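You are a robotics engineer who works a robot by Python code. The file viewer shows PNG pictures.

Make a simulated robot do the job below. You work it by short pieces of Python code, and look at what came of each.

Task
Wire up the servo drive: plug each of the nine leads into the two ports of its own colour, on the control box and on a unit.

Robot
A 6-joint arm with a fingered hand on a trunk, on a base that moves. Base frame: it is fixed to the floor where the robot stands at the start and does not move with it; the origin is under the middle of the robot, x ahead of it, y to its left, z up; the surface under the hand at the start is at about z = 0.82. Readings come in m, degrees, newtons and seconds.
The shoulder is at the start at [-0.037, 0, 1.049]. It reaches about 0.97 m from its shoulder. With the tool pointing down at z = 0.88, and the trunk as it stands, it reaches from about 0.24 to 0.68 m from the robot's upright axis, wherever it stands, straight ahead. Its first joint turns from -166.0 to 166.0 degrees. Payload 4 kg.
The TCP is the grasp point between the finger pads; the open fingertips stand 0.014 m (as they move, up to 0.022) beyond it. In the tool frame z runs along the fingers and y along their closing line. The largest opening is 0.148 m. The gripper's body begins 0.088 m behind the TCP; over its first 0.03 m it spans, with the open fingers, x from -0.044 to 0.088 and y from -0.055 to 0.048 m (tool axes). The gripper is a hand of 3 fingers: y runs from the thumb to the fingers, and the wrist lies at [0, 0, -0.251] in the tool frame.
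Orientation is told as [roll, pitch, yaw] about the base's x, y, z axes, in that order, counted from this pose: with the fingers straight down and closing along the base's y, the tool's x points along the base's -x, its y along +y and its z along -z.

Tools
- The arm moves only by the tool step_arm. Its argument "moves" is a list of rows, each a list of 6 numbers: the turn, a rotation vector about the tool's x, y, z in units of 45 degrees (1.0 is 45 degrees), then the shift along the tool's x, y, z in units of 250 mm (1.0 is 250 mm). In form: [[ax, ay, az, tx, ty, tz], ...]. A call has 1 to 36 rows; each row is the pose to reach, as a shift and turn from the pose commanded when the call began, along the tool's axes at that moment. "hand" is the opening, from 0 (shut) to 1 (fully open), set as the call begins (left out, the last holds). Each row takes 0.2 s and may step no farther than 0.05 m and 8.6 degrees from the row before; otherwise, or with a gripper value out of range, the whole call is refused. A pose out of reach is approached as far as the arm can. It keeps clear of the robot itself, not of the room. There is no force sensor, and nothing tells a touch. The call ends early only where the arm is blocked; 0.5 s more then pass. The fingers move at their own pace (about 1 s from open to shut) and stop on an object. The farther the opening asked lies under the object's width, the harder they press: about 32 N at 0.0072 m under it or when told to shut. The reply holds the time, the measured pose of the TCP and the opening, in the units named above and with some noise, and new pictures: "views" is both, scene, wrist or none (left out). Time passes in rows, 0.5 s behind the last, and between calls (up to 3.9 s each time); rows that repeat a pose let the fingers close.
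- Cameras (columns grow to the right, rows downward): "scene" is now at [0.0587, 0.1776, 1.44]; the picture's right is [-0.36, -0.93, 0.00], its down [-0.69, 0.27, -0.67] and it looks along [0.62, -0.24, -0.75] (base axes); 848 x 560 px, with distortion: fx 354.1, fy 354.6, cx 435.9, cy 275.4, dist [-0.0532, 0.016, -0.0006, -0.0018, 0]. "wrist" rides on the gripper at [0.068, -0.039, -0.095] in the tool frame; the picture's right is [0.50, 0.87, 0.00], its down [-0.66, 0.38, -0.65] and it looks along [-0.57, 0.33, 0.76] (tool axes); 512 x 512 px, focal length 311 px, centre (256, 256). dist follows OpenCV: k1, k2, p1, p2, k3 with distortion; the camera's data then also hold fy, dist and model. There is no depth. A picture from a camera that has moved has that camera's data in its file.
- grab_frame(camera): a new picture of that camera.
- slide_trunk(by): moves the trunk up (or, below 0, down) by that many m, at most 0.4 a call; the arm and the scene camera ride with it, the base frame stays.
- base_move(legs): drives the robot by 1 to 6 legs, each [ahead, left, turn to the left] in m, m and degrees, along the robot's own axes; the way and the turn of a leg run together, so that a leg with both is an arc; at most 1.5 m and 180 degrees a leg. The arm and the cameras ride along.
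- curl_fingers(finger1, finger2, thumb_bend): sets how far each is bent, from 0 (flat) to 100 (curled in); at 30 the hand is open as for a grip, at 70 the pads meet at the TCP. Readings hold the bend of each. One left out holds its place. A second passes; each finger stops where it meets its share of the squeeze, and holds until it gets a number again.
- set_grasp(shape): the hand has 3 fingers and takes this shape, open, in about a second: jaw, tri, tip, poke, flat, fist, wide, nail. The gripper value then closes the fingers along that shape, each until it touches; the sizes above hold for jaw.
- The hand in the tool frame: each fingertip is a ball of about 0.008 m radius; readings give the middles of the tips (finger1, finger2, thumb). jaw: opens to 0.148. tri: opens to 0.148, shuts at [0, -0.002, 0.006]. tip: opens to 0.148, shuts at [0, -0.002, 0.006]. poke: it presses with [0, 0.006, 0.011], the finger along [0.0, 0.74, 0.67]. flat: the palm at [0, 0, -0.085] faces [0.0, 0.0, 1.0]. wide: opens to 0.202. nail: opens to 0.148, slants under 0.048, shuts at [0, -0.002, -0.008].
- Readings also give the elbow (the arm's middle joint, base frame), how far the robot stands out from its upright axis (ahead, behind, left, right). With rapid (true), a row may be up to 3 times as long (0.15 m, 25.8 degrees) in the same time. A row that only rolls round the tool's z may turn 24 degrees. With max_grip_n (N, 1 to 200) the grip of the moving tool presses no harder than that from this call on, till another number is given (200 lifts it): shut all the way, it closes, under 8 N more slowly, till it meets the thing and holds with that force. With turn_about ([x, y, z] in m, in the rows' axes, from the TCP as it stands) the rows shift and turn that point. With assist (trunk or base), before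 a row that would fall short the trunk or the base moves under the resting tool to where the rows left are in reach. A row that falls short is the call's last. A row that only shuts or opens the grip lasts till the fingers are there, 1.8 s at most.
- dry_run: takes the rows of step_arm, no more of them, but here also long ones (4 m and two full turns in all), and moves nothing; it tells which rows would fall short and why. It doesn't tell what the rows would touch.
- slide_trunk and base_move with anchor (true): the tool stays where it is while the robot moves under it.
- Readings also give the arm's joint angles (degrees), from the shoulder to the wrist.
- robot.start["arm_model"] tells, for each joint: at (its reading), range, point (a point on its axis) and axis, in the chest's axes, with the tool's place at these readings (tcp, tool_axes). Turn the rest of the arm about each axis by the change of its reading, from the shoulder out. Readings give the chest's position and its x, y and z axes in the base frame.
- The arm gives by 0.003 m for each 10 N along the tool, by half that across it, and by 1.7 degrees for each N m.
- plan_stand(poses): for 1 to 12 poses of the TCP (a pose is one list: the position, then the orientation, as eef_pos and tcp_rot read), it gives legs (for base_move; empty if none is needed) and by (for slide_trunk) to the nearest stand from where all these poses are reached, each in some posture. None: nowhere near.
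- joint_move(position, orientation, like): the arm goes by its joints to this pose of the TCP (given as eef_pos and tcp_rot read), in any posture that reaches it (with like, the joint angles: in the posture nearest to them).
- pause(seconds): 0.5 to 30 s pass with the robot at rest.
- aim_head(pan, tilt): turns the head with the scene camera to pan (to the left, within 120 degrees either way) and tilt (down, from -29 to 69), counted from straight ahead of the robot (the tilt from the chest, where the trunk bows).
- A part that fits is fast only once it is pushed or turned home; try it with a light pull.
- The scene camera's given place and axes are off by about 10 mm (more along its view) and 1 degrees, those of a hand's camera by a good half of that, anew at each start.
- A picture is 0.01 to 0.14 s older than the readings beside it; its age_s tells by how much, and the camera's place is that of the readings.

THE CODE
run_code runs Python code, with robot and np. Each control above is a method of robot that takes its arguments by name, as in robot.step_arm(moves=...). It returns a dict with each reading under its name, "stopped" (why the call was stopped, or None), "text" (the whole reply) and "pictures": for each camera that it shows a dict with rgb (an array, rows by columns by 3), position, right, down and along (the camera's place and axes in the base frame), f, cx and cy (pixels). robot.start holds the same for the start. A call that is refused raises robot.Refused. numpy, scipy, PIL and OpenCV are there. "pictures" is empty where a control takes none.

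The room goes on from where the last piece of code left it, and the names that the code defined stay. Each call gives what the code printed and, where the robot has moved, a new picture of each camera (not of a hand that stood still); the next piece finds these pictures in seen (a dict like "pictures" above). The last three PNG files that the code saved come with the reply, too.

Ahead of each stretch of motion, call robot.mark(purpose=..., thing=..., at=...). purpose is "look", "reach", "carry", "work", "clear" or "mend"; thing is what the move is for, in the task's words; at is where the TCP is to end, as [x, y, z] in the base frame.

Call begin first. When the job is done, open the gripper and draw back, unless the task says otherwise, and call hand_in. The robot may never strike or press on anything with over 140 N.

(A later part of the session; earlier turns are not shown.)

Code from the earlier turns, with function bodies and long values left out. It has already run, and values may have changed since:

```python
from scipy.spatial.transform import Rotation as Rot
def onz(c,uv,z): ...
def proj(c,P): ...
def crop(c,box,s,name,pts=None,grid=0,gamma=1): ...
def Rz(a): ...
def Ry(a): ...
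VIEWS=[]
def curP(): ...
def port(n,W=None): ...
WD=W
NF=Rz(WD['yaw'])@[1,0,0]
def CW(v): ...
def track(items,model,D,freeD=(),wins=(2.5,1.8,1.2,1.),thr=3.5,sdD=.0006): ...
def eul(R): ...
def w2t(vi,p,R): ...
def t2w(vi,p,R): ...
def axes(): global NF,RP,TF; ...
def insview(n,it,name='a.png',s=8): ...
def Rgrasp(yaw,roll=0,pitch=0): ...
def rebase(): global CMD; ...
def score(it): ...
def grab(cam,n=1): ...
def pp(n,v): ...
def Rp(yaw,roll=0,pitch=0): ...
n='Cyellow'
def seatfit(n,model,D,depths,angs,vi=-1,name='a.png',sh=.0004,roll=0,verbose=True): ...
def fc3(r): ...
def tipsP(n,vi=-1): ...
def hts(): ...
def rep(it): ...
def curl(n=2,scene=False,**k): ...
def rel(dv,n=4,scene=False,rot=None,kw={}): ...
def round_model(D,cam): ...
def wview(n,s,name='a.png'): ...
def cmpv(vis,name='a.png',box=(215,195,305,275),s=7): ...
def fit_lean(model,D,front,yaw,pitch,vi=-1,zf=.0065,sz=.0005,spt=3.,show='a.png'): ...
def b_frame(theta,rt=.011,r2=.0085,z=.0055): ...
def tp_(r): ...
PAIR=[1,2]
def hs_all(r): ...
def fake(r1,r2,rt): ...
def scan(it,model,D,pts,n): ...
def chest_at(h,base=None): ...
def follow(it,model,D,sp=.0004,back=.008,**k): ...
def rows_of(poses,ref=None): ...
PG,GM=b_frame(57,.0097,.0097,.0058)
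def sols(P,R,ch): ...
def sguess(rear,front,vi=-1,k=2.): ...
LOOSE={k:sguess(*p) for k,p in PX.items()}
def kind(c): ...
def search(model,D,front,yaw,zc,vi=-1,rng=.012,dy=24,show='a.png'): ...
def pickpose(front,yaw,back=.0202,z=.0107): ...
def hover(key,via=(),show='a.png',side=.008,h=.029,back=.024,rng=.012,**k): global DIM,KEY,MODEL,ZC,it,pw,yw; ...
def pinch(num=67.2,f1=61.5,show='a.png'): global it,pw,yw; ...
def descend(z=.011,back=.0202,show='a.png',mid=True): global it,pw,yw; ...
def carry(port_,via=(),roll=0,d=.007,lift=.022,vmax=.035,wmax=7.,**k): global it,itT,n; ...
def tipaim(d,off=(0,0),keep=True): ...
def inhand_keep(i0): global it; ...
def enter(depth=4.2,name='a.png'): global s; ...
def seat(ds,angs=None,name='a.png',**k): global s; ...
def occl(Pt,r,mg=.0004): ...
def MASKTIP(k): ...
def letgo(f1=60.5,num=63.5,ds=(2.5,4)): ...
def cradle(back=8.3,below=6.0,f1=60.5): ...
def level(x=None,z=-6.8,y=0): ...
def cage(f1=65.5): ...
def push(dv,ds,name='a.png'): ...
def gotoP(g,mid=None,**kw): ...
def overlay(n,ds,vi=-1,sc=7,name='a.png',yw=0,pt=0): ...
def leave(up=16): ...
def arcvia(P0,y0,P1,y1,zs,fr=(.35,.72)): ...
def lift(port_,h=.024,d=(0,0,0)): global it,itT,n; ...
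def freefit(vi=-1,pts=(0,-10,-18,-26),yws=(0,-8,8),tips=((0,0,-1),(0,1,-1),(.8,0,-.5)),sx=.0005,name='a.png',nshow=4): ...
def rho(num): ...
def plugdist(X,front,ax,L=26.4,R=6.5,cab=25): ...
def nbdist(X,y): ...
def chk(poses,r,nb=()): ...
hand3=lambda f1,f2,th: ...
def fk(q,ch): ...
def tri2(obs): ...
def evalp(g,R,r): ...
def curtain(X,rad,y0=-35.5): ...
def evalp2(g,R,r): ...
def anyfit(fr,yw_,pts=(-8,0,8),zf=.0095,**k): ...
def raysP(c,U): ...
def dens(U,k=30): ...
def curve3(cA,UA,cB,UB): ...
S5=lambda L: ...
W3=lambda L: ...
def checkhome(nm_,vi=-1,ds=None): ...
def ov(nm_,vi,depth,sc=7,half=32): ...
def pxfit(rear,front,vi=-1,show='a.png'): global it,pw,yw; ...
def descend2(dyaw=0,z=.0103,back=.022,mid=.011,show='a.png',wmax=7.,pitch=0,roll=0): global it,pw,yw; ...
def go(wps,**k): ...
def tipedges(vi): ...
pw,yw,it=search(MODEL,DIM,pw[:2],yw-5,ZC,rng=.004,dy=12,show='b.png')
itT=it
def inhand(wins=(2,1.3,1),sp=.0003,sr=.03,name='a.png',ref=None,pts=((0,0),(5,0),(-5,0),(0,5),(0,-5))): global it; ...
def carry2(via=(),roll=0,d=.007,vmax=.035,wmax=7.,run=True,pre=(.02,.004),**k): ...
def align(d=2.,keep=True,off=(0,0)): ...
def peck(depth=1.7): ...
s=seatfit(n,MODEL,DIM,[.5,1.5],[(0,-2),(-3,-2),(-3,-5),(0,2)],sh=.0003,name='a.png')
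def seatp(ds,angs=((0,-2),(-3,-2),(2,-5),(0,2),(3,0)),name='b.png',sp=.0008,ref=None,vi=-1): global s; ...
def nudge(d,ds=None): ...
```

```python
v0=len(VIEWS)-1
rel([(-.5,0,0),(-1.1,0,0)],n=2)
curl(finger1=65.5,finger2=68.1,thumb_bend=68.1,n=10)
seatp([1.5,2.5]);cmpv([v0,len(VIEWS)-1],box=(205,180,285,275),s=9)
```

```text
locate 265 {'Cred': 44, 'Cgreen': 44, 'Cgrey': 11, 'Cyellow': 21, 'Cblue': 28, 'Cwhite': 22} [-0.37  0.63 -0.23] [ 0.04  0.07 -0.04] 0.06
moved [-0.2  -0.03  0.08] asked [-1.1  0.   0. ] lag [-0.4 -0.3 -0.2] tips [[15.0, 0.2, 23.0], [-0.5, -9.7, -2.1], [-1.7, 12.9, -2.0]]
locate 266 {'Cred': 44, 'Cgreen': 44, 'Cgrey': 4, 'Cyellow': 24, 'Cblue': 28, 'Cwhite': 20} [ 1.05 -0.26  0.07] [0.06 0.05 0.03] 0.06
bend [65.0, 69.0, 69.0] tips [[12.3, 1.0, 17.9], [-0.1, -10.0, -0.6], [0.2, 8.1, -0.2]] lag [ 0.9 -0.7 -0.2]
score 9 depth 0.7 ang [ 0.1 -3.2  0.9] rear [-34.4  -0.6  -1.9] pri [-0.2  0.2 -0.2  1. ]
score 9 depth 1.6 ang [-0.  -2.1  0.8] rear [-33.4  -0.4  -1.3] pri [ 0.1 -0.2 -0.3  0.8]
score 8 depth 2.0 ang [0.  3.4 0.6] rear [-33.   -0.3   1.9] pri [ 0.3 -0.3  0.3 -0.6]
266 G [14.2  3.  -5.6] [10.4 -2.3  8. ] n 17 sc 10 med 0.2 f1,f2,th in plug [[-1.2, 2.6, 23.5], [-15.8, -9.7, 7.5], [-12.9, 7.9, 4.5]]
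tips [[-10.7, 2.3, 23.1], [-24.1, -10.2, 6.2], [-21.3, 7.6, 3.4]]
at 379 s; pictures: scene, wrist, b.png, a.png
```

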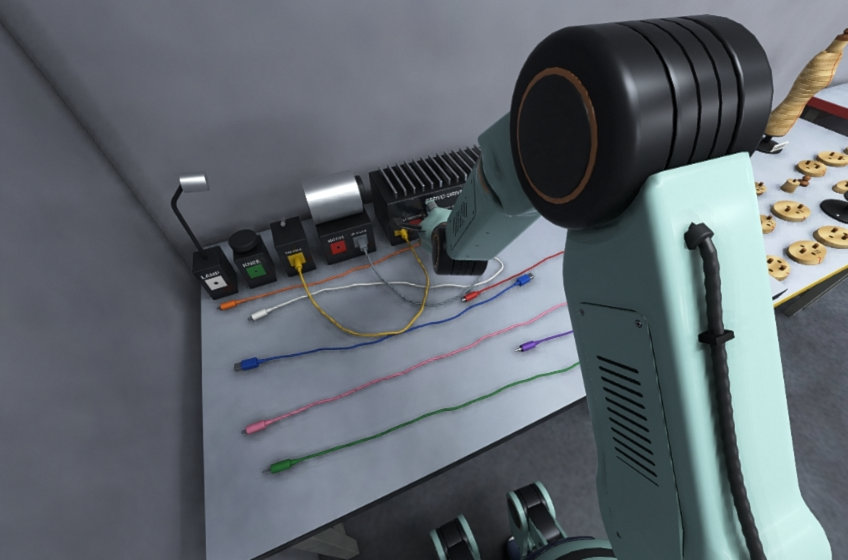

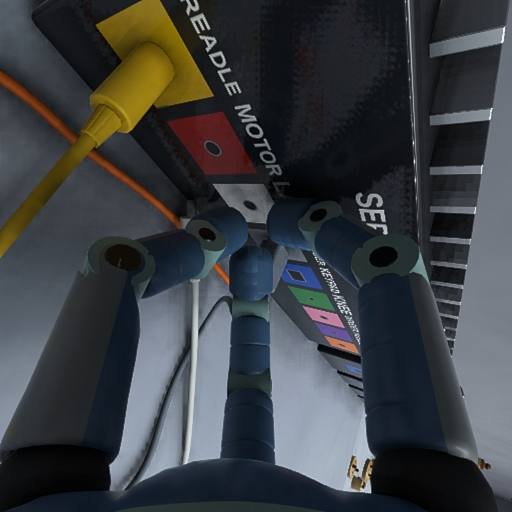

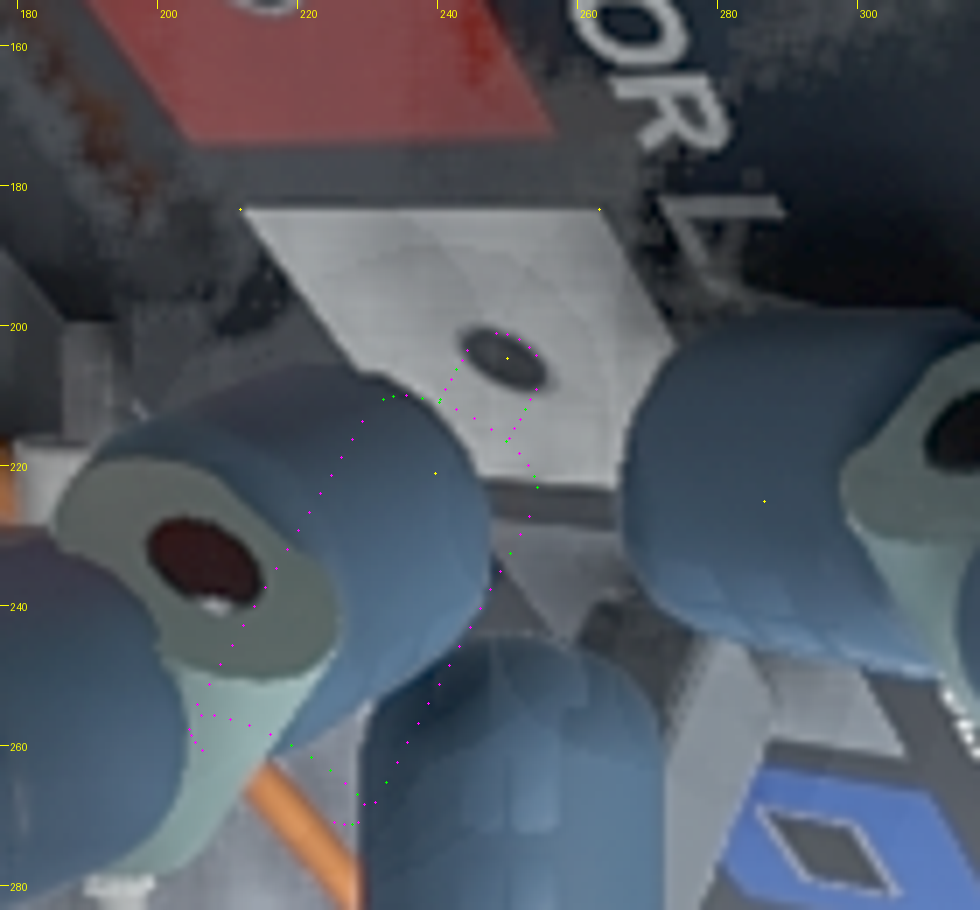

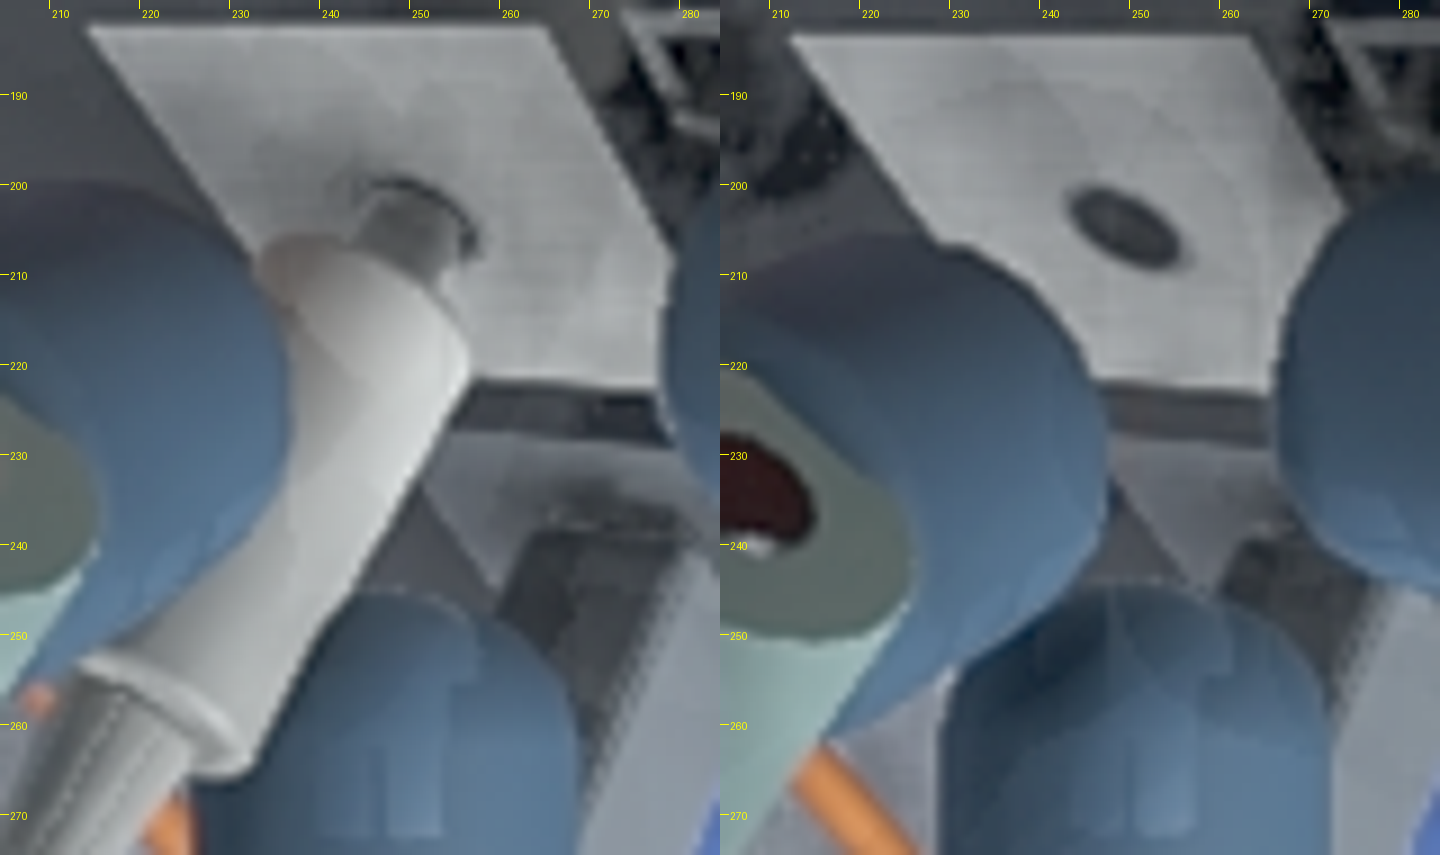

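```python
c=CW(VIEWS[-1]);crop(VIEWS[-1]['w'],(110,180,260,500),3.5,'b.png',gamma=.6,grid=20)
for z in(-42.9,-35,-28):
    print(z,((onz(c,np.array([(190,200),(190,217),(194,281),(194,330),(191,380),(187,450)]),WD['z']+z/1000)-port(n))@RP*1000).round(0)[:,:2].tolist())
o,d=raysP(c,[(228,300),(205,318),(178,360),(155,430),(130,485)])
print('grey',[(o+dd*(-42.9-o[2])/dd[2]).round(0)[:2].tolist() for dd in d])
sc_=grab('scene',8);crop(sc_,(380,200,540,320),6,'a.png',gamma=.7,grid=20)
```

```text
-42.9 [[2.0, -0.0], [-6.0, -7.0], [-33.0, -33.0], [-57.0, -54.0], [-84.0, -72.0], [-123.0, -100.0]]
-35 [[-3.0, 5.0], [-10.0, -0.0], [-36.0, -26.0], [-58.0, -45.0], [-84.0, -62.0], [-120.0, -89.0]]
-28 [[-7.0, 11.0], [-14.0, 5.0], [-38.0, -19.0], [-60.0, -37.0], [-83.0, -53.0], [-118.0, -78.0]]
grey [[-28.0, -71.0], [-47.0, -58.0], [-77.0, -53.0], [-115.0, -62.0], [-143.0, -64.0]]
at 379 s; pictures: b.png, a.png
```

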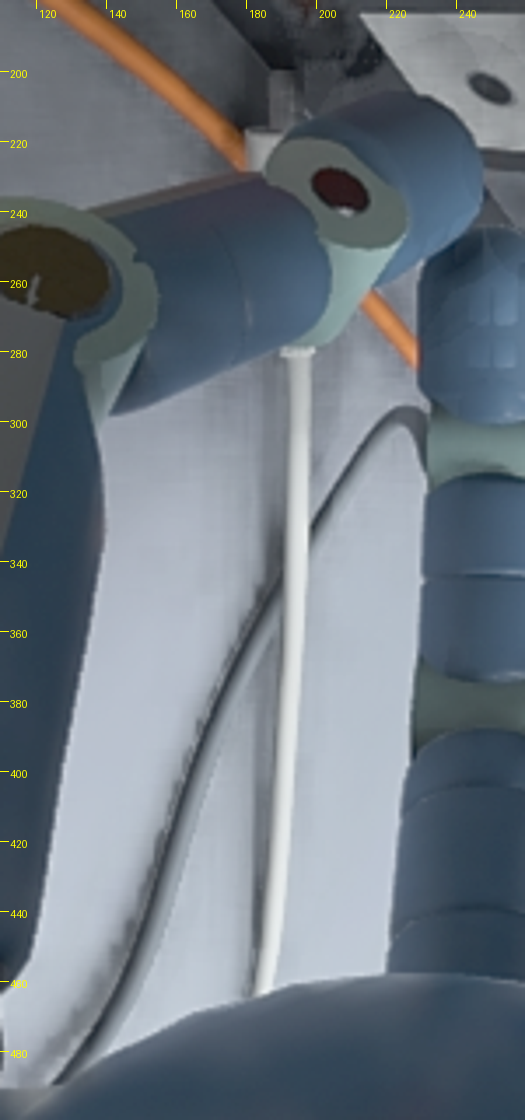

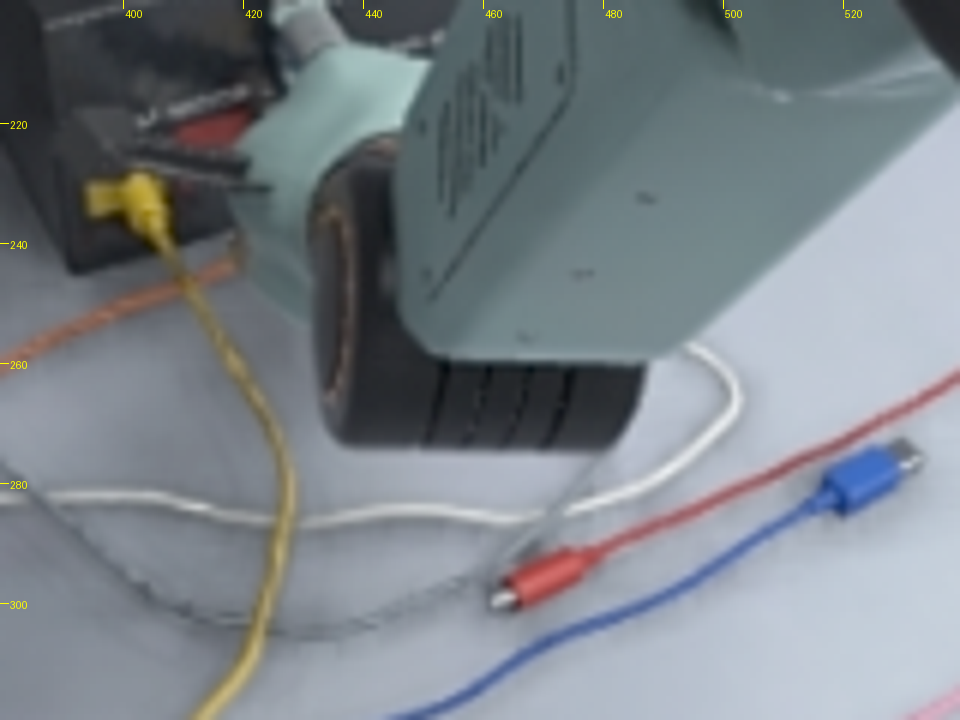

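```python
robot.mark(purpose='mend',thing='white lead',at=[float(x) for x in pp(n,(-105,-75,-33))])
rebase();R=Rgrasp(40,9,-20);f2g=np.array([-.2,-10,-.5]);C=np.array([-100,-83.5,-45.1+10.])
g=C-(R@GM.T)@f2g;print(g.round(1))
wps=[(pp(n,(-48,-8,16)),Rp(2,-6)),(pp(n,(-85,-50,10)),RP@Rgrasp(28,3,-10)),(pp(n,g+[0,0,14]),RP@R),(pp(n,g+[0,0,7]),RP@R)]
v=go(wps,vmax=.025,wmax=7,n=8,scene=True,usecmd=False)
c=CW(v);o,d=raysP(c,[(256,256)]);print(tipsP(n).tolist())
im=crop(v['w'],(120,120,400,400),3.5,'a.png',gamma=.6,grid=20,pts=[proj(c,pp(n,p)) for p in[(-84,-71,-42),(-100,-83,-42.5),(-123,-99,-42.9)]])
```

```text
[-105.6  -75.4  -33.2]
clearance mm: {'unit': (6.6, 'f1tip', 0), 'table': (8.9, 'f2tip', 10), 'Cgrey': (5.4, 'f2dip', 0)}
11 rows; q min [   1.   21.   92. -123.  -53.   42.] max [ 27.  32. 118.  13. -28. 138.] err 0.0
locate 267 {'Cred': 12, 'Cgreen': 14, 'Cgrey': 34, 'Cblue': 36, 'Cwhite': 27} [0.24 0.99 0.11] [ 0.01  0.02 -0.02] 0.09
miss mm [-2.   0.8  0.6] deg [ 0.1  0.4 -0.2] lag [-2.   0.8  0.6] bend [65.0, 68.0, 68.0] tips [[12.3, 1.0, 17.9], [-0.1, -10.0, -0.6], [-0.2, 9.9, -1.3]]
[[-92.8, -64.8, -13.1], [-102.0, -82.7, -27.6], [-114.0, -67.0, -25.3]]
at 382 s; pictures: scene, wrist, a.png
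```

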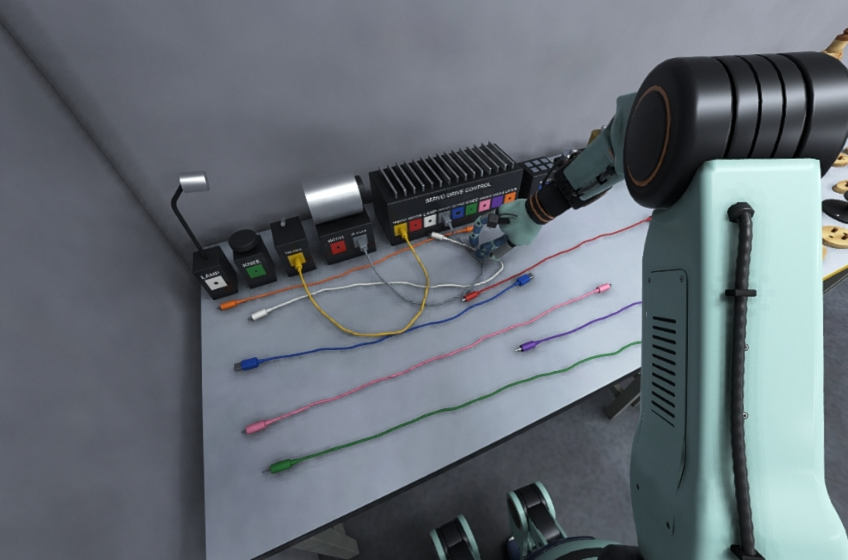

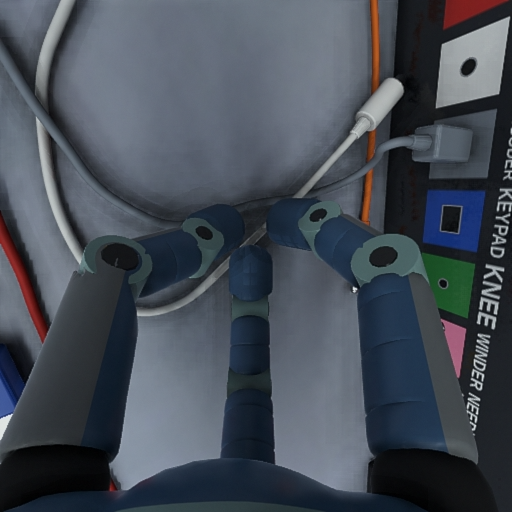

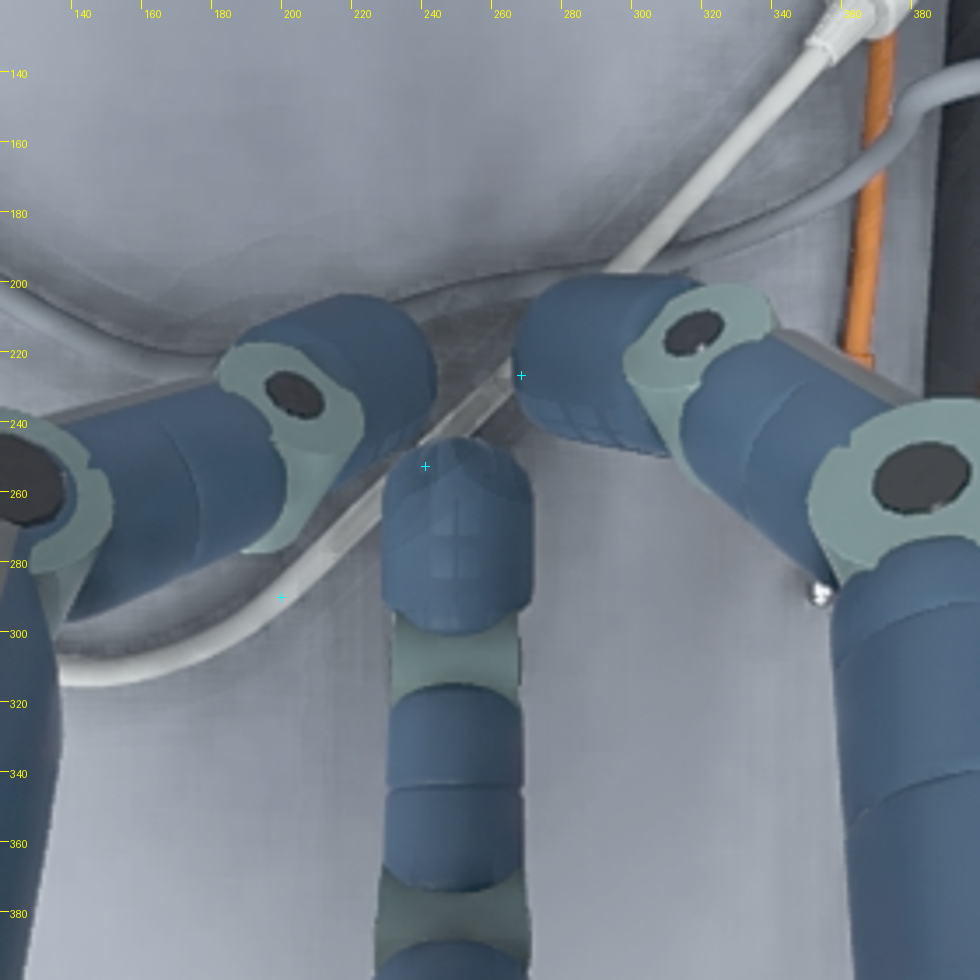

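```python
rebase();g=(curP()[0]-port(n))@RP*1000+[0,0,-9.3];R=RP@Rgrasp(40,9,-20)
wps=[(pp(n,g+[0,0,4]),R),(pp(n,g),R),(pp(n,g+[-8,-6,0]),R),(pp(n,g+[-26,-24,0]),RP@Rgrasp(42,9,-20)),(pp(n,g+[-38,-55,0]),RP@Rgrasp(48,9,-20)),(pp(n,g+[-43,-88,0]),RP@Rgrasp(54,9,-20))]
v=go(wps,vmax=.012,wmax=5,n=6,scene=True,usecmd=False);print(tipsP(n).tolist())
crop(v['s'],(400,200,560,320),6,'a.png',gamma=.7,grid=20)
```

```text
clearance mm: {'table': (0.2, 'f2tip', 1)}
12 rows; q min [  27.   32.   80. -133.  -69.  127.] max [  37.   40.   94. -122.  -52.  137.] err 0.0
(still moving for 1 frames)
locate 268 {'Cpurple': 17, 'Cpink': 21, 'Corange': 13, 'Cgreen': 14} [-0.93 -0.02 -0.3 ] [ 0.08 -0.01  0.11] 0.09
miss mm [ 1.  -0.6  0.1] deg [ 0.1 -0.4 -0. ] lag [ 1.  -0.6  0.1] bend [65.0, 70.0, 68.0] tips [[12.3, 1.0, 17.9], [-0.4, -8.8, -0.3], [-0.2, 9.9, -1.3]]
[[-137.8, -150.0, -22.1], [-143.1, -169.0, -36.2], [-157.7, -157.4, -34.6]]
at 385 s; pictures: scene, wrist, a.png
```

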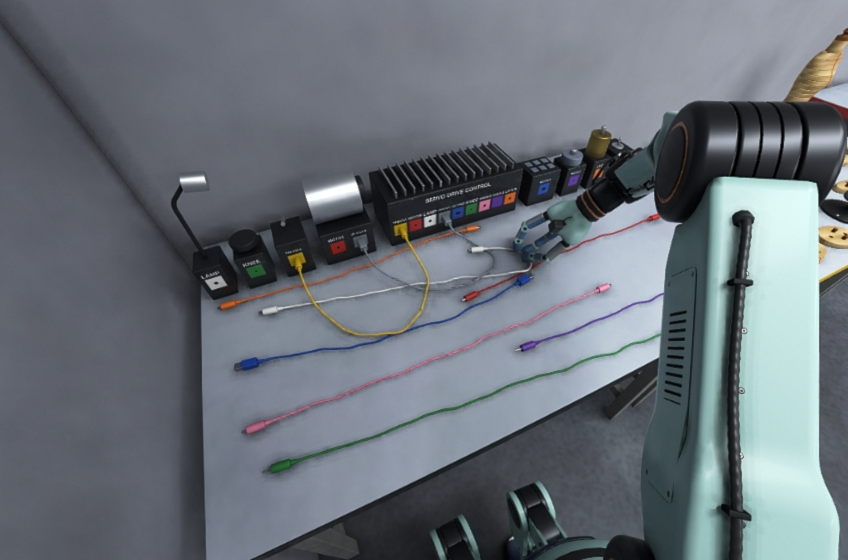

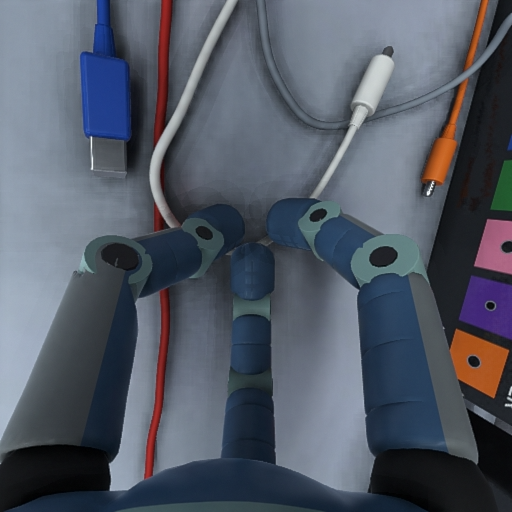

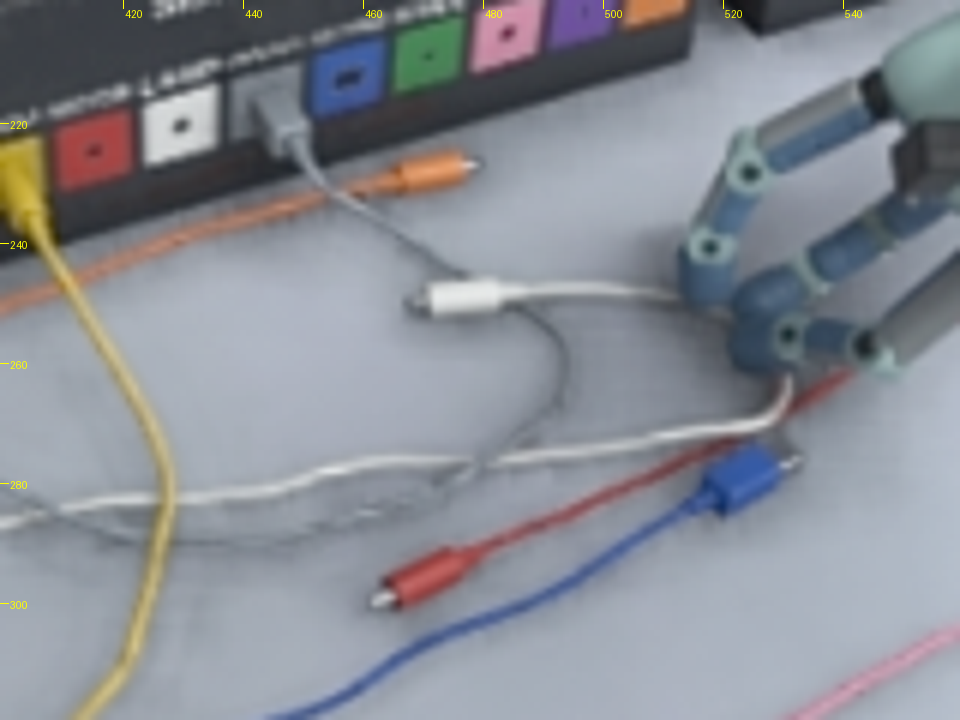

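```python
pxfit((366,107),(383,62),show=None);LOOSE['whiteR']=(pw[:2].copy(),yw);rebase();P,R=curP()
g=pickpose(pw,yw,.024,.030);Ph=g[0]+Rz(yw)[:,1]*.007
v=go([(P+[0,0,.014],R),(P*.5+Ph*.5+[0,0,.02],Rgrasp((57+yw)/2,4,-8)),(Ph,g[1])],vmax=.025,n=2,scene=False,usecmd=False)
curl(finger1=62,finger2=65,thumb_bend=65,n=8)
pw,yw,it=search(MODEL,DIM,pw[:2],yw,ZC,rng=.014,dy=20);print(((pw-port(n))@RP*1000).round(1));rep(it)
```

```text
on table [ 0.7381 -0.0334  0.8274] 77.4 scores [45, 45, 45, 45, 45, 45, 45] sd [0.16 0.14] 0.3
[-86.7 -61.8 -38.6] 74.7
clearance mm: {'table': (6.0, 'f2tip', 0)}
8 rows; q min [  32.   40.   65. -133.  -88.  109.] max [  37.   51.   79. -122.  -69.  127.] err 0.0
locate 269 {'Cpurple': 15, 'Cblue': 3, 'Cpink': 24, 'Cgreen': 16} [-0.2   0.76 -0.33] [ 0.03 -0.   -0.  ] 0.06
miss mm [-0.5  1.7 -0.5] deg [-0.3  0.  -0.2] lag [-0.5  1.7 -0.5] bend [65.0, 69.0, 68.0] tips [[12.3, 1.0, 17.9], [-1.2, -10.0, -0.6], [-0.2, 9.9, -1.3]]
locate 270 {'Cpurple': 15, 'Cgreen': 20, 'Cblue': 14, 'Cpink': 26, 'Cwhite': 14} [-0.49  0.76 -0.11] [ 0.04  0.   -0.01] 0.06
bend [62.0, 65.0, 65.0] tips [[14.4, 0.3, 22.2], [-2.2, -15.3, -2.5], [-3.2, 15.4, -3.5]] lag [-0.7  1.8 -0.4]
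found [ 0.7445 -0.0277  0.8275] 70.2 off guess [6.4 5.7] -7.2 scores [50, 50, 50, 50, 50] med 0.22
[-80.  -56.5 -38.6]
270 G [ 29.6 -13.1 -23. ] [ 0.1 -0.3 -7. ] n 62 sc 50 med 0.22 f1,f2,th in plug [[-16.5, 11.5, 45.2], [-31.2, -6.1, 20.6], [-35.9, 24.3, 19.6]]
at 388 s; pictures: scene, wrist, a.png
```

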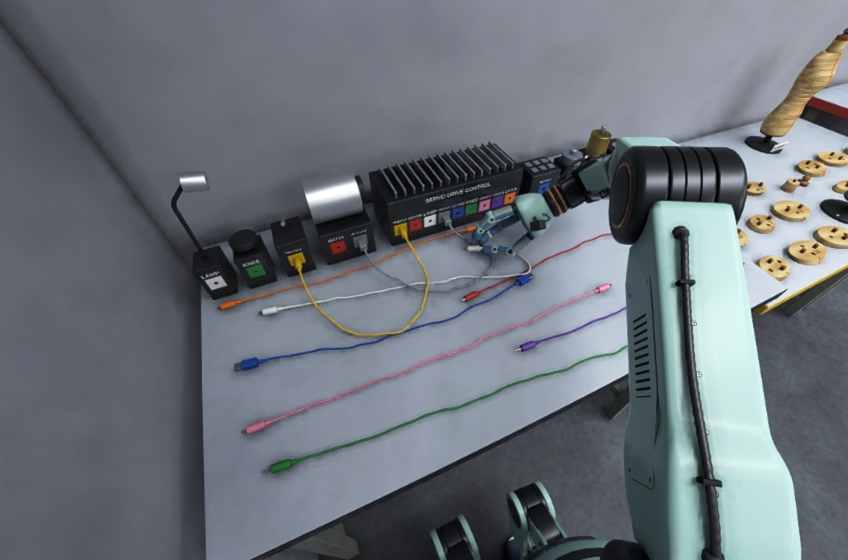

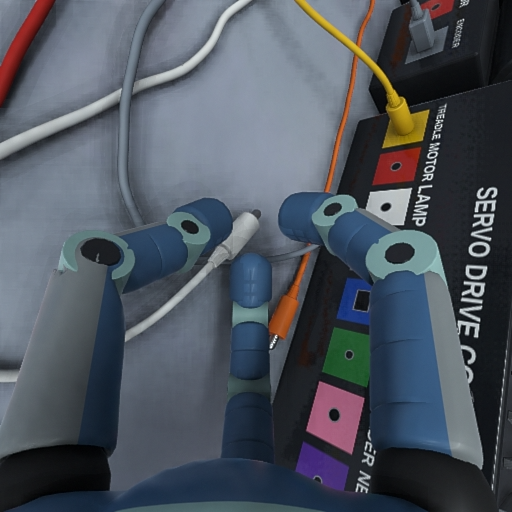

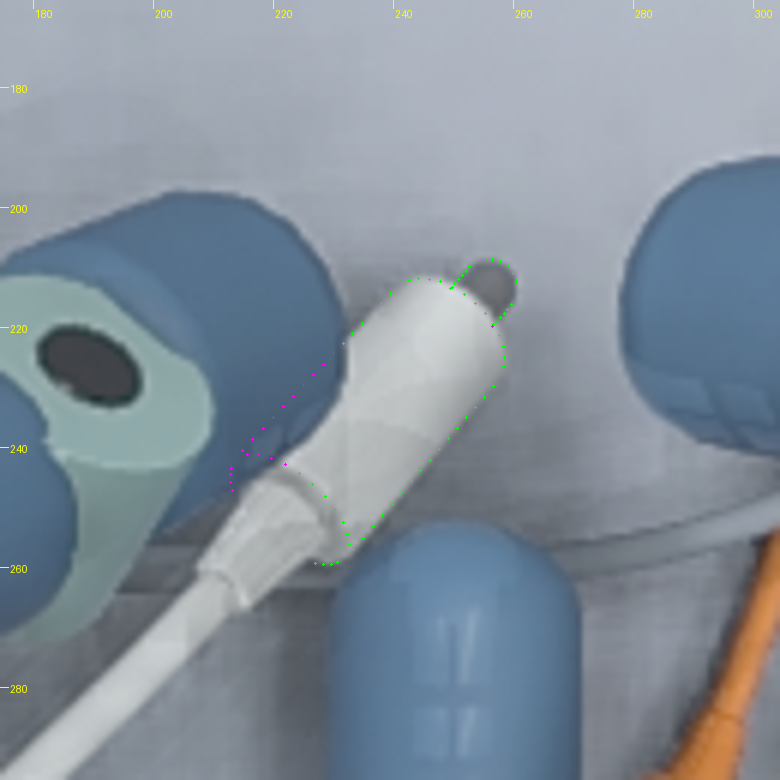

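```python
c=CW(VIEWS[-1]);Q=Rz(yw)
for nm_,U,z in[('grey',[(305,250),(285,256),(268,259),(228,261),(200,260),(138,222),(124,180)],.0025),('white',[(212,264),(180,292),(150,320),(128,337),(10,375)],.005)]:
    X=onz(c,np.array(U,float),WD['zt']+z);print(nm_,((X-pw)@Q*1000).round(0)[:,:2].tolist(),((X-port(n))@RP*1000).round(0)[:,:2].tolist())
```

```text
grey [[35.0, -53.0], [15.0, -41.0], [1.0, -31.0], [-24.0, -9.0], [-38.0, 4.0], [-51.0, 38.0], [-45.0, 55.0]] [[-17.0, -44.0], [-36.0, -58.0], [-51.0, -67.0], [-81.0, -82.0], [-98.0, -90.0], [-135.0, -89.0], [-148.0, -77.0]]
white [[-35.0, -1.0], [-57.0, 1.0], [-76.0, 3.0], [-87.0, 5.0], [-119.0, 28.0]] [[-92.0, -89.0], [-103.0, -109.0], [-112.0, -125.0], [-118.0, -135.0], [-151.0, -156.0]]
at 388 s; pictures: none, as the robot has not moved
```

```python
curl(finger1=62,finger2=67.2,thumb_bend=67.2,n=1)
def shpose(t,z,dyaw=0,roll=0,pitch=0): return pickpose(pw,yw,t/1000,z/1000)[0],Rgrasp(yw+dyaw,roll,pitch)
robot.mark(purpose='reach',thing='white lead plug',at=[float(x) for x in shpose(31.5,10.7)[0]])
rebase();v=go([shpose(36,22,0,5,-10),shpose(34.5,14,0,6,-12),shpose(31.7,10.8,0,6,-12)],vmax=.007,wmax=5,n=8,scene=False,usecmd=False)
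pw_,Rw_,it=fit_lean(MODEL,DIM,pw[:2],yw,2.5,zf=.0065,sz=.0003,spt=1.5);pw,yw=pw_,eul(Rw_)[2];rep(it);print(hts())
```

```text
locate 271 {'Cpurple': 15, 'Cgreen': 20, 'Cblue': 14, 'Cpink': 26, 'Cwhite': 14} [-0.56  0.76 -0.14] [ 0.04  0.   -0.01] 0.06
bend [62.0, 67.0, 67.0] tips [[14.4, 0.3, 22.2], [-0.6, -12.3, -1.5], [-1.1, 12.3, -2.2]] lag [-0.7  1.8 -0.4]
clearance mm: {'table': (0.2, 'f2tip', 6)}
7 rows; q min [  29.   47.   66. -129.  -86.  109.] max [  32.   50.   68. -123.  -77.  122.] err 0.0
locate 272 {'Cwhite': 27, 'Cred': 21, 'Cpurple': 9, 'Cgrey': 17} [0.   0.26 1.04] [ 0.02  0.05 -0.01] 0.07
miss mm [-0.1 -2.3 -0.6] deg [ 0.2 -0.2  0.3] lag [-0.1 -2.3 -0.6] bend [62.0, 68.0, 67.0] tips [[15.5, -0.1, 22.6], [-0.6, -11.0, -1.0], [-1.1, 12.3, -2.2]]
[52, 52, 52, 51, 37, 52, 51] [ 0.7451 -0.0271  0.8275] [-0.  -0.3 69.7] 0.24
272 G [34.7  0.7  3.4] [ -5.9 -12.1   0.4] n 64 sc 52 med 0.24 f1,f2,th in plug [[-14.7, -3.0, 22.6], [-35.5, -11.7, 2.0], [-36.1, 11.6, 3.2]]
[29.   8.2  9.4]
at 391 s; pictures: scene, wrist, a.png
```

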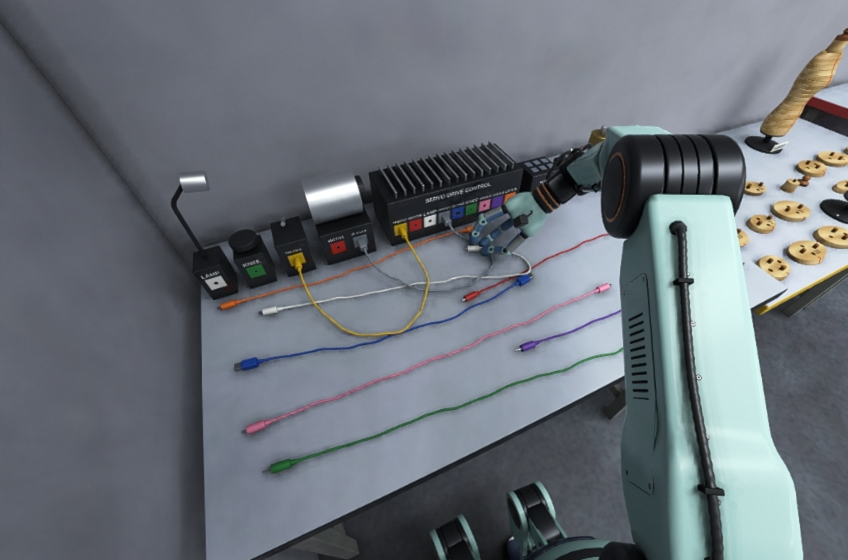

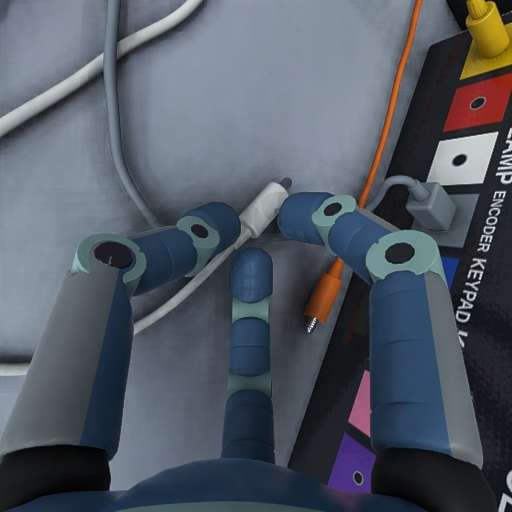

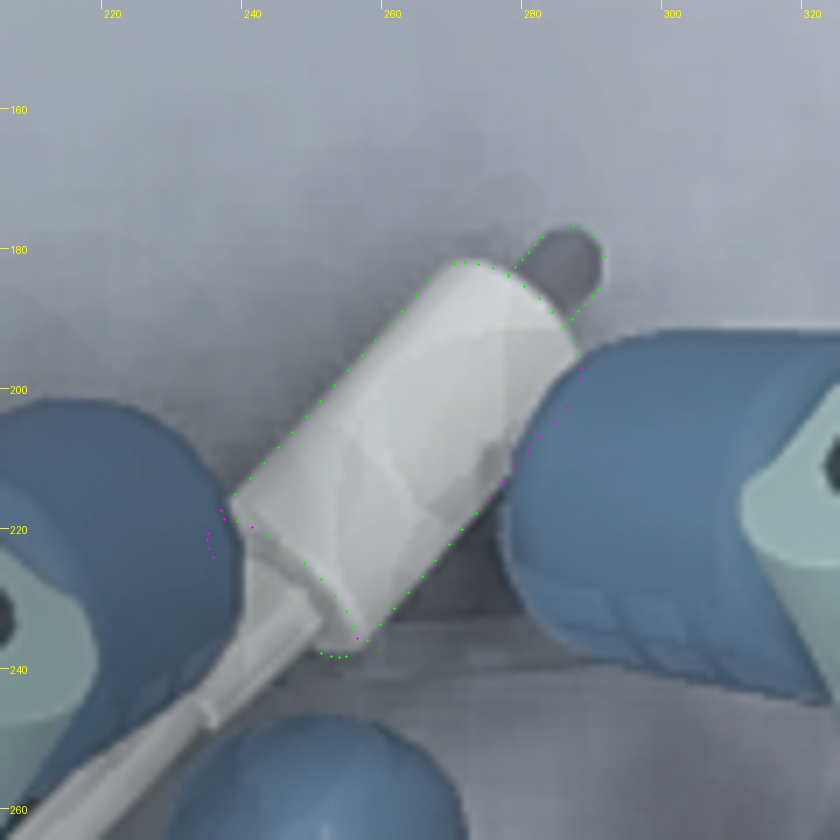

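```python
rebase();d=RP.T@Rz(yw)[:,0]*3.6
rel([(d[0]*.5,d[1]*.5,0),(d[0],d[1],-.2)],n=6)
pw_,Rw_,it=fit_lean(MODEL,DIM,pw[:2],yw,1,zf=.0065,sz=.0003,spt=1.5,show='b.png');pw,yw=pw_,eul(Rw_)[2];rep(it);print(hts());itB=it
curl(finger1=62,finger2=69,thumb_bend=69,n=8)
pw_,Rw_,it=fit_lean(MODEL,DIM,pw[:2],yw,1,zf=.0065,sz=.0004,spt=3,show='b.png');pw,yw=pw_,eul(Rw_)[2];rep(it);print(hts())
cmpv([272,273,274],box=(205,170,305,275),s=6)
```

```text
locate 273 {'Cwhite': 28, 'Cred': 24, 'Cpurple': 11, 'Cgrey': 15} [-0.77 -0.33  0.57] [0.04 0.03 0.01] 0.06
moved [1.91 3.77 0.48] asked [ 1.41  3.31 -0.2 ] lag [0.5 0.5 0.7] tips [[15.5, -0.1, 22.6], [0.3, -12.5, -1.7], [-1.1, 12.3, -2.2]]
[46, 46, 26, 46, 37, 46, 46] [ 0.7459 -0.0268  0.8275] [-0.   0.2 69.5] 0.18
273 G [31.2  0.2  2.2] [ -5.7 -11.6   0.2] n 55 sc 46 med 0.18 f1,f2,th in plug [[-11.2, -2.6, 23.0], [-31.1, -12.8, 1.1], [-32.4, 11.9, 3.4]]
[29.5  7.7  9.9]
locate 274 {'Cwhite': 29, 'Cred': 23, 'Cpurple': 10, 'Cgrey': 15} [-0.65 -0.23  2.18] [0.05 0.07 0.  ] 0.07
bend [62.0, 68.0, 69.0] tips [[15.5, -0.1, 22.6], [0.3, -10.4, 0.2], [-1.4, 7.0, 1.5]] lag [ 0.3  2.  -0. ]
[14, 37, 15, 17, 22, 20, 15] [ 0.7496 -0.0248  0.8276] [-0.  -1.4 69.8] 0.08
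274 G [32.7 -3.3  3.7] [ -6.1 -13.1   0.6] n 39 sc 37 med 0.08 f1,f2,th in plug [[-12.5, 1.0, 22.5], [-32.4, -7.2, 3.2], [-33.6, 10.0, 6.6]]
[28.8  8.9 12.4]
at 393 s; pictures: scene, wrist, b.png, a.png
```

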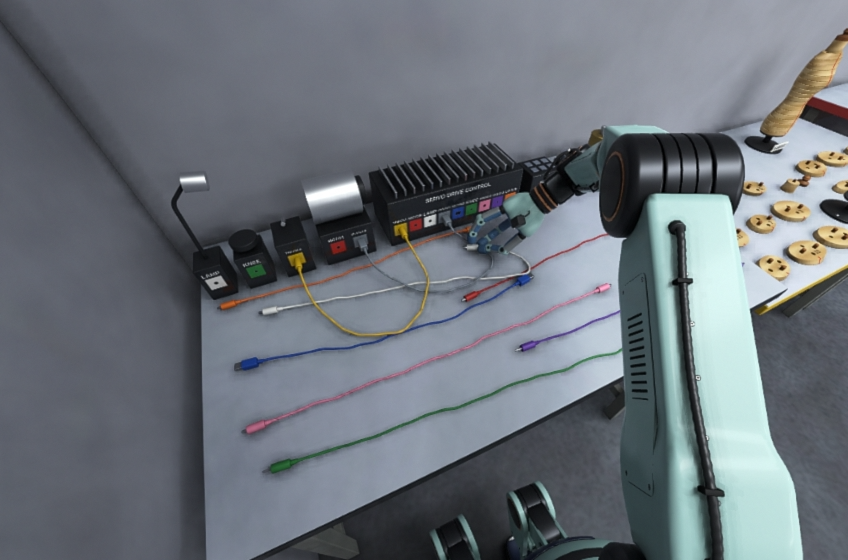

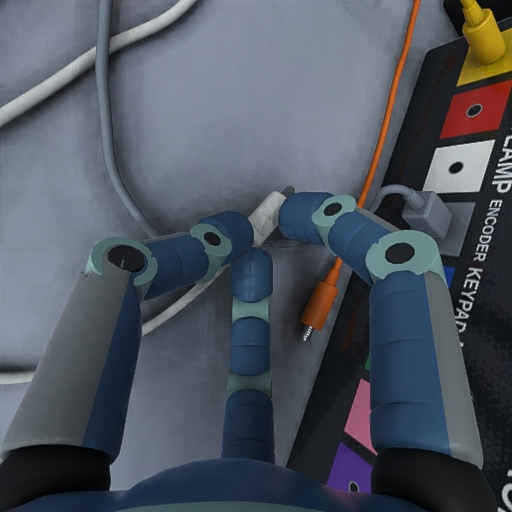

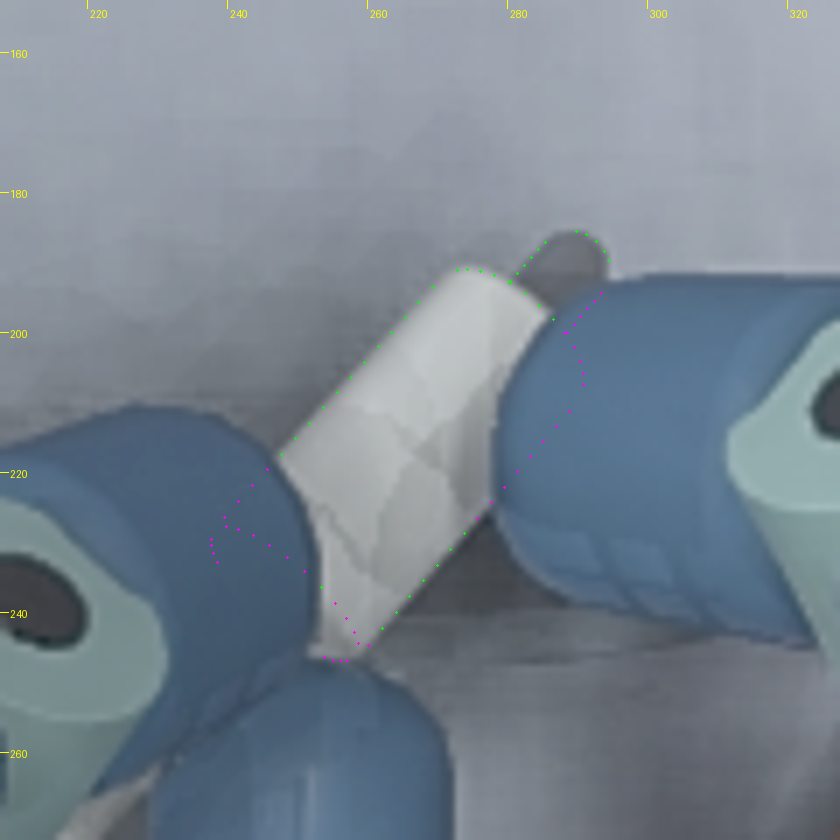

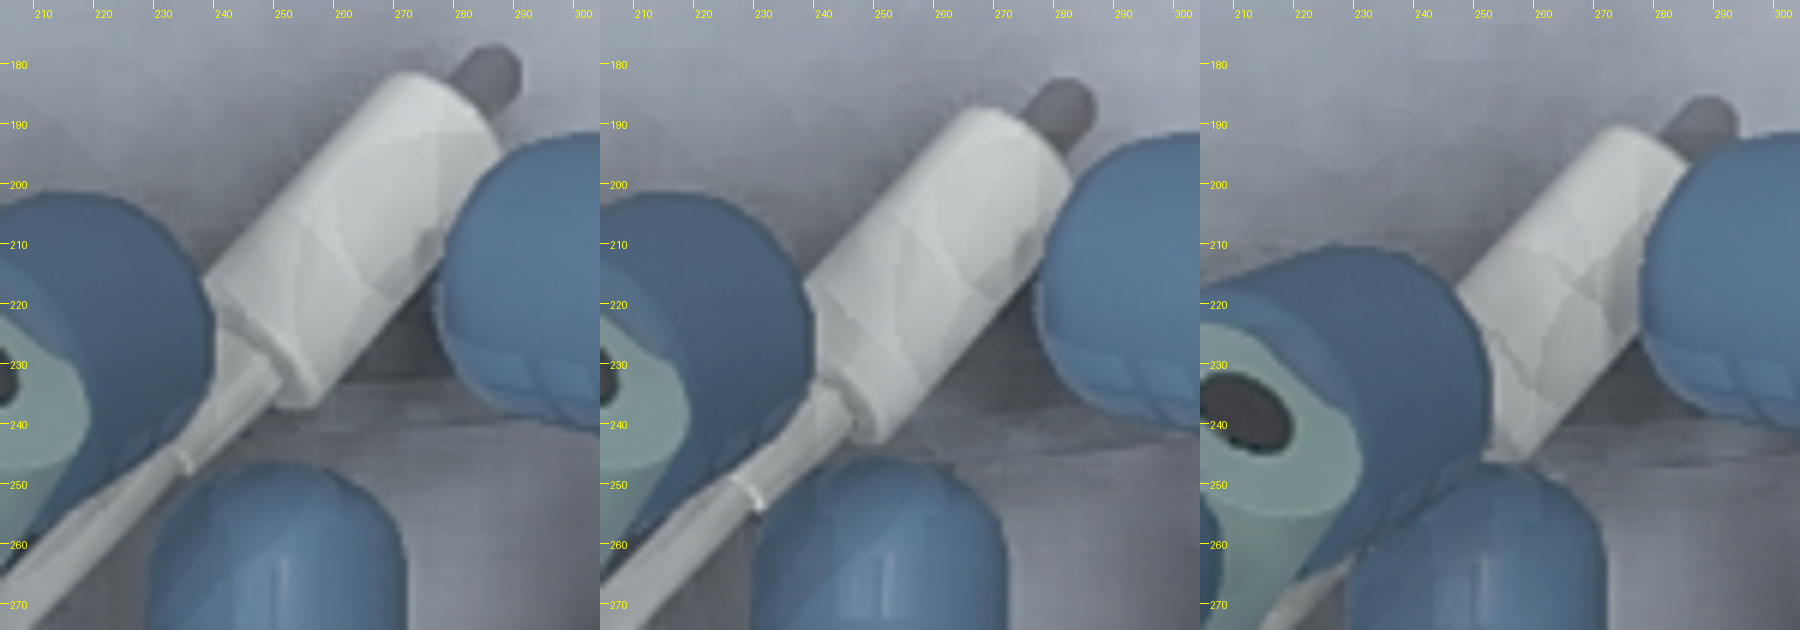

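```python
rebase();P,R=curP();u=Rz(yw)[:,0];lf=Rz(yw)[:,1];R1=Rgrasp(yw,-7,-14);R2=Rgrasp(yw+6,-7,-16);z=np.array([0,0,1.])
robot.mark(purpose='mend',thing='white lead plug',at=[float(x) for x in P+u*.025])
P1=P+z*.003-u*.001;P2=P1+u*.026+lf*.007
v=go([(P1,R1),(P1+u*.008+lf*.001,R1),(P2,R2),(P2+z*.008-u*.002,R2),(P2+z*.017+u*.006+lf*.005,Rgrasp(yw+4,0,-18))],vmax=.008,wmax=5,n=2,scene=False,usecmd=False)
curl(finger1=61,finger2=65.6,thumb_bend=65.6,n=8)
pw,yw,it=search(MODEL,DIM,pw[:2]+u[:2]*.024+lf[:2]*.006,yw,ZC,rng=.014,dy=24);print(((pw-port(n))@RP*1000).round(1));rep(it)
```

```text
clearance mm: {'table': (1.5, 'f2tip', 0)}
12 rows; q min [  25.   40.   69. -133.  -76.  106.] max [  29.   47.   80. -125.  -66.  120.] err 0.0
locate 275 {'Cred': 44, 'Cgreen': 41, 'Cgrey': 2, 'Cyellow': 28, 'Cblue': 22, 'Cpink': 18} [ 0.89  0.53 -0.43] [0.01 0.04 0.01] 0.07
miss mm [-0.  -0.9 -0.4] deg [-0.1  0.1  0.1] lag [-0.  -0.9 -0.4] bend [62.0, 69.0, 69.0] tips [[15.5, -0.1, 22.6], [0.1, -8.5, -0.2], [0.3, 7.9, 0.3]]
locate 276 {'Cred': 44, 'Cgreen': 41, 'Cgrey': 3, 'Cyellow': 28, 'Cblue': 23, 'Cpink': 18} [ 0.9   0.57 -0.42] [0.01 0.04 0.02] 0.06
bend [61.0, 65.0, 65.0] tips [[16.1, -0.1, 24.3], [-1.7, -15.2, -3.5], [-2.0, 14.1, -3.3]] lag [-0.  -1.  -0.5]
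found [ 0.7511 -0.0001  0.8275] 69.5 off guess [-1.1  0.1] -0.3 scores [57, 57, 57, 57, 57] med 0.1
[-72.1 -29.2 -38.6]
276 G [ 31.6  -9.6 -13.8] [  1.3 -18.   -4.6] n 62 sc 57 med 0.1 f1,f2,th in plug [[-3.7, 9.2, 41.0], [-28.0, -7.8, 20.0], [-30.4, 21.4, 20.4]]
at 397 s; pictures: scene, wrist, a.png
```

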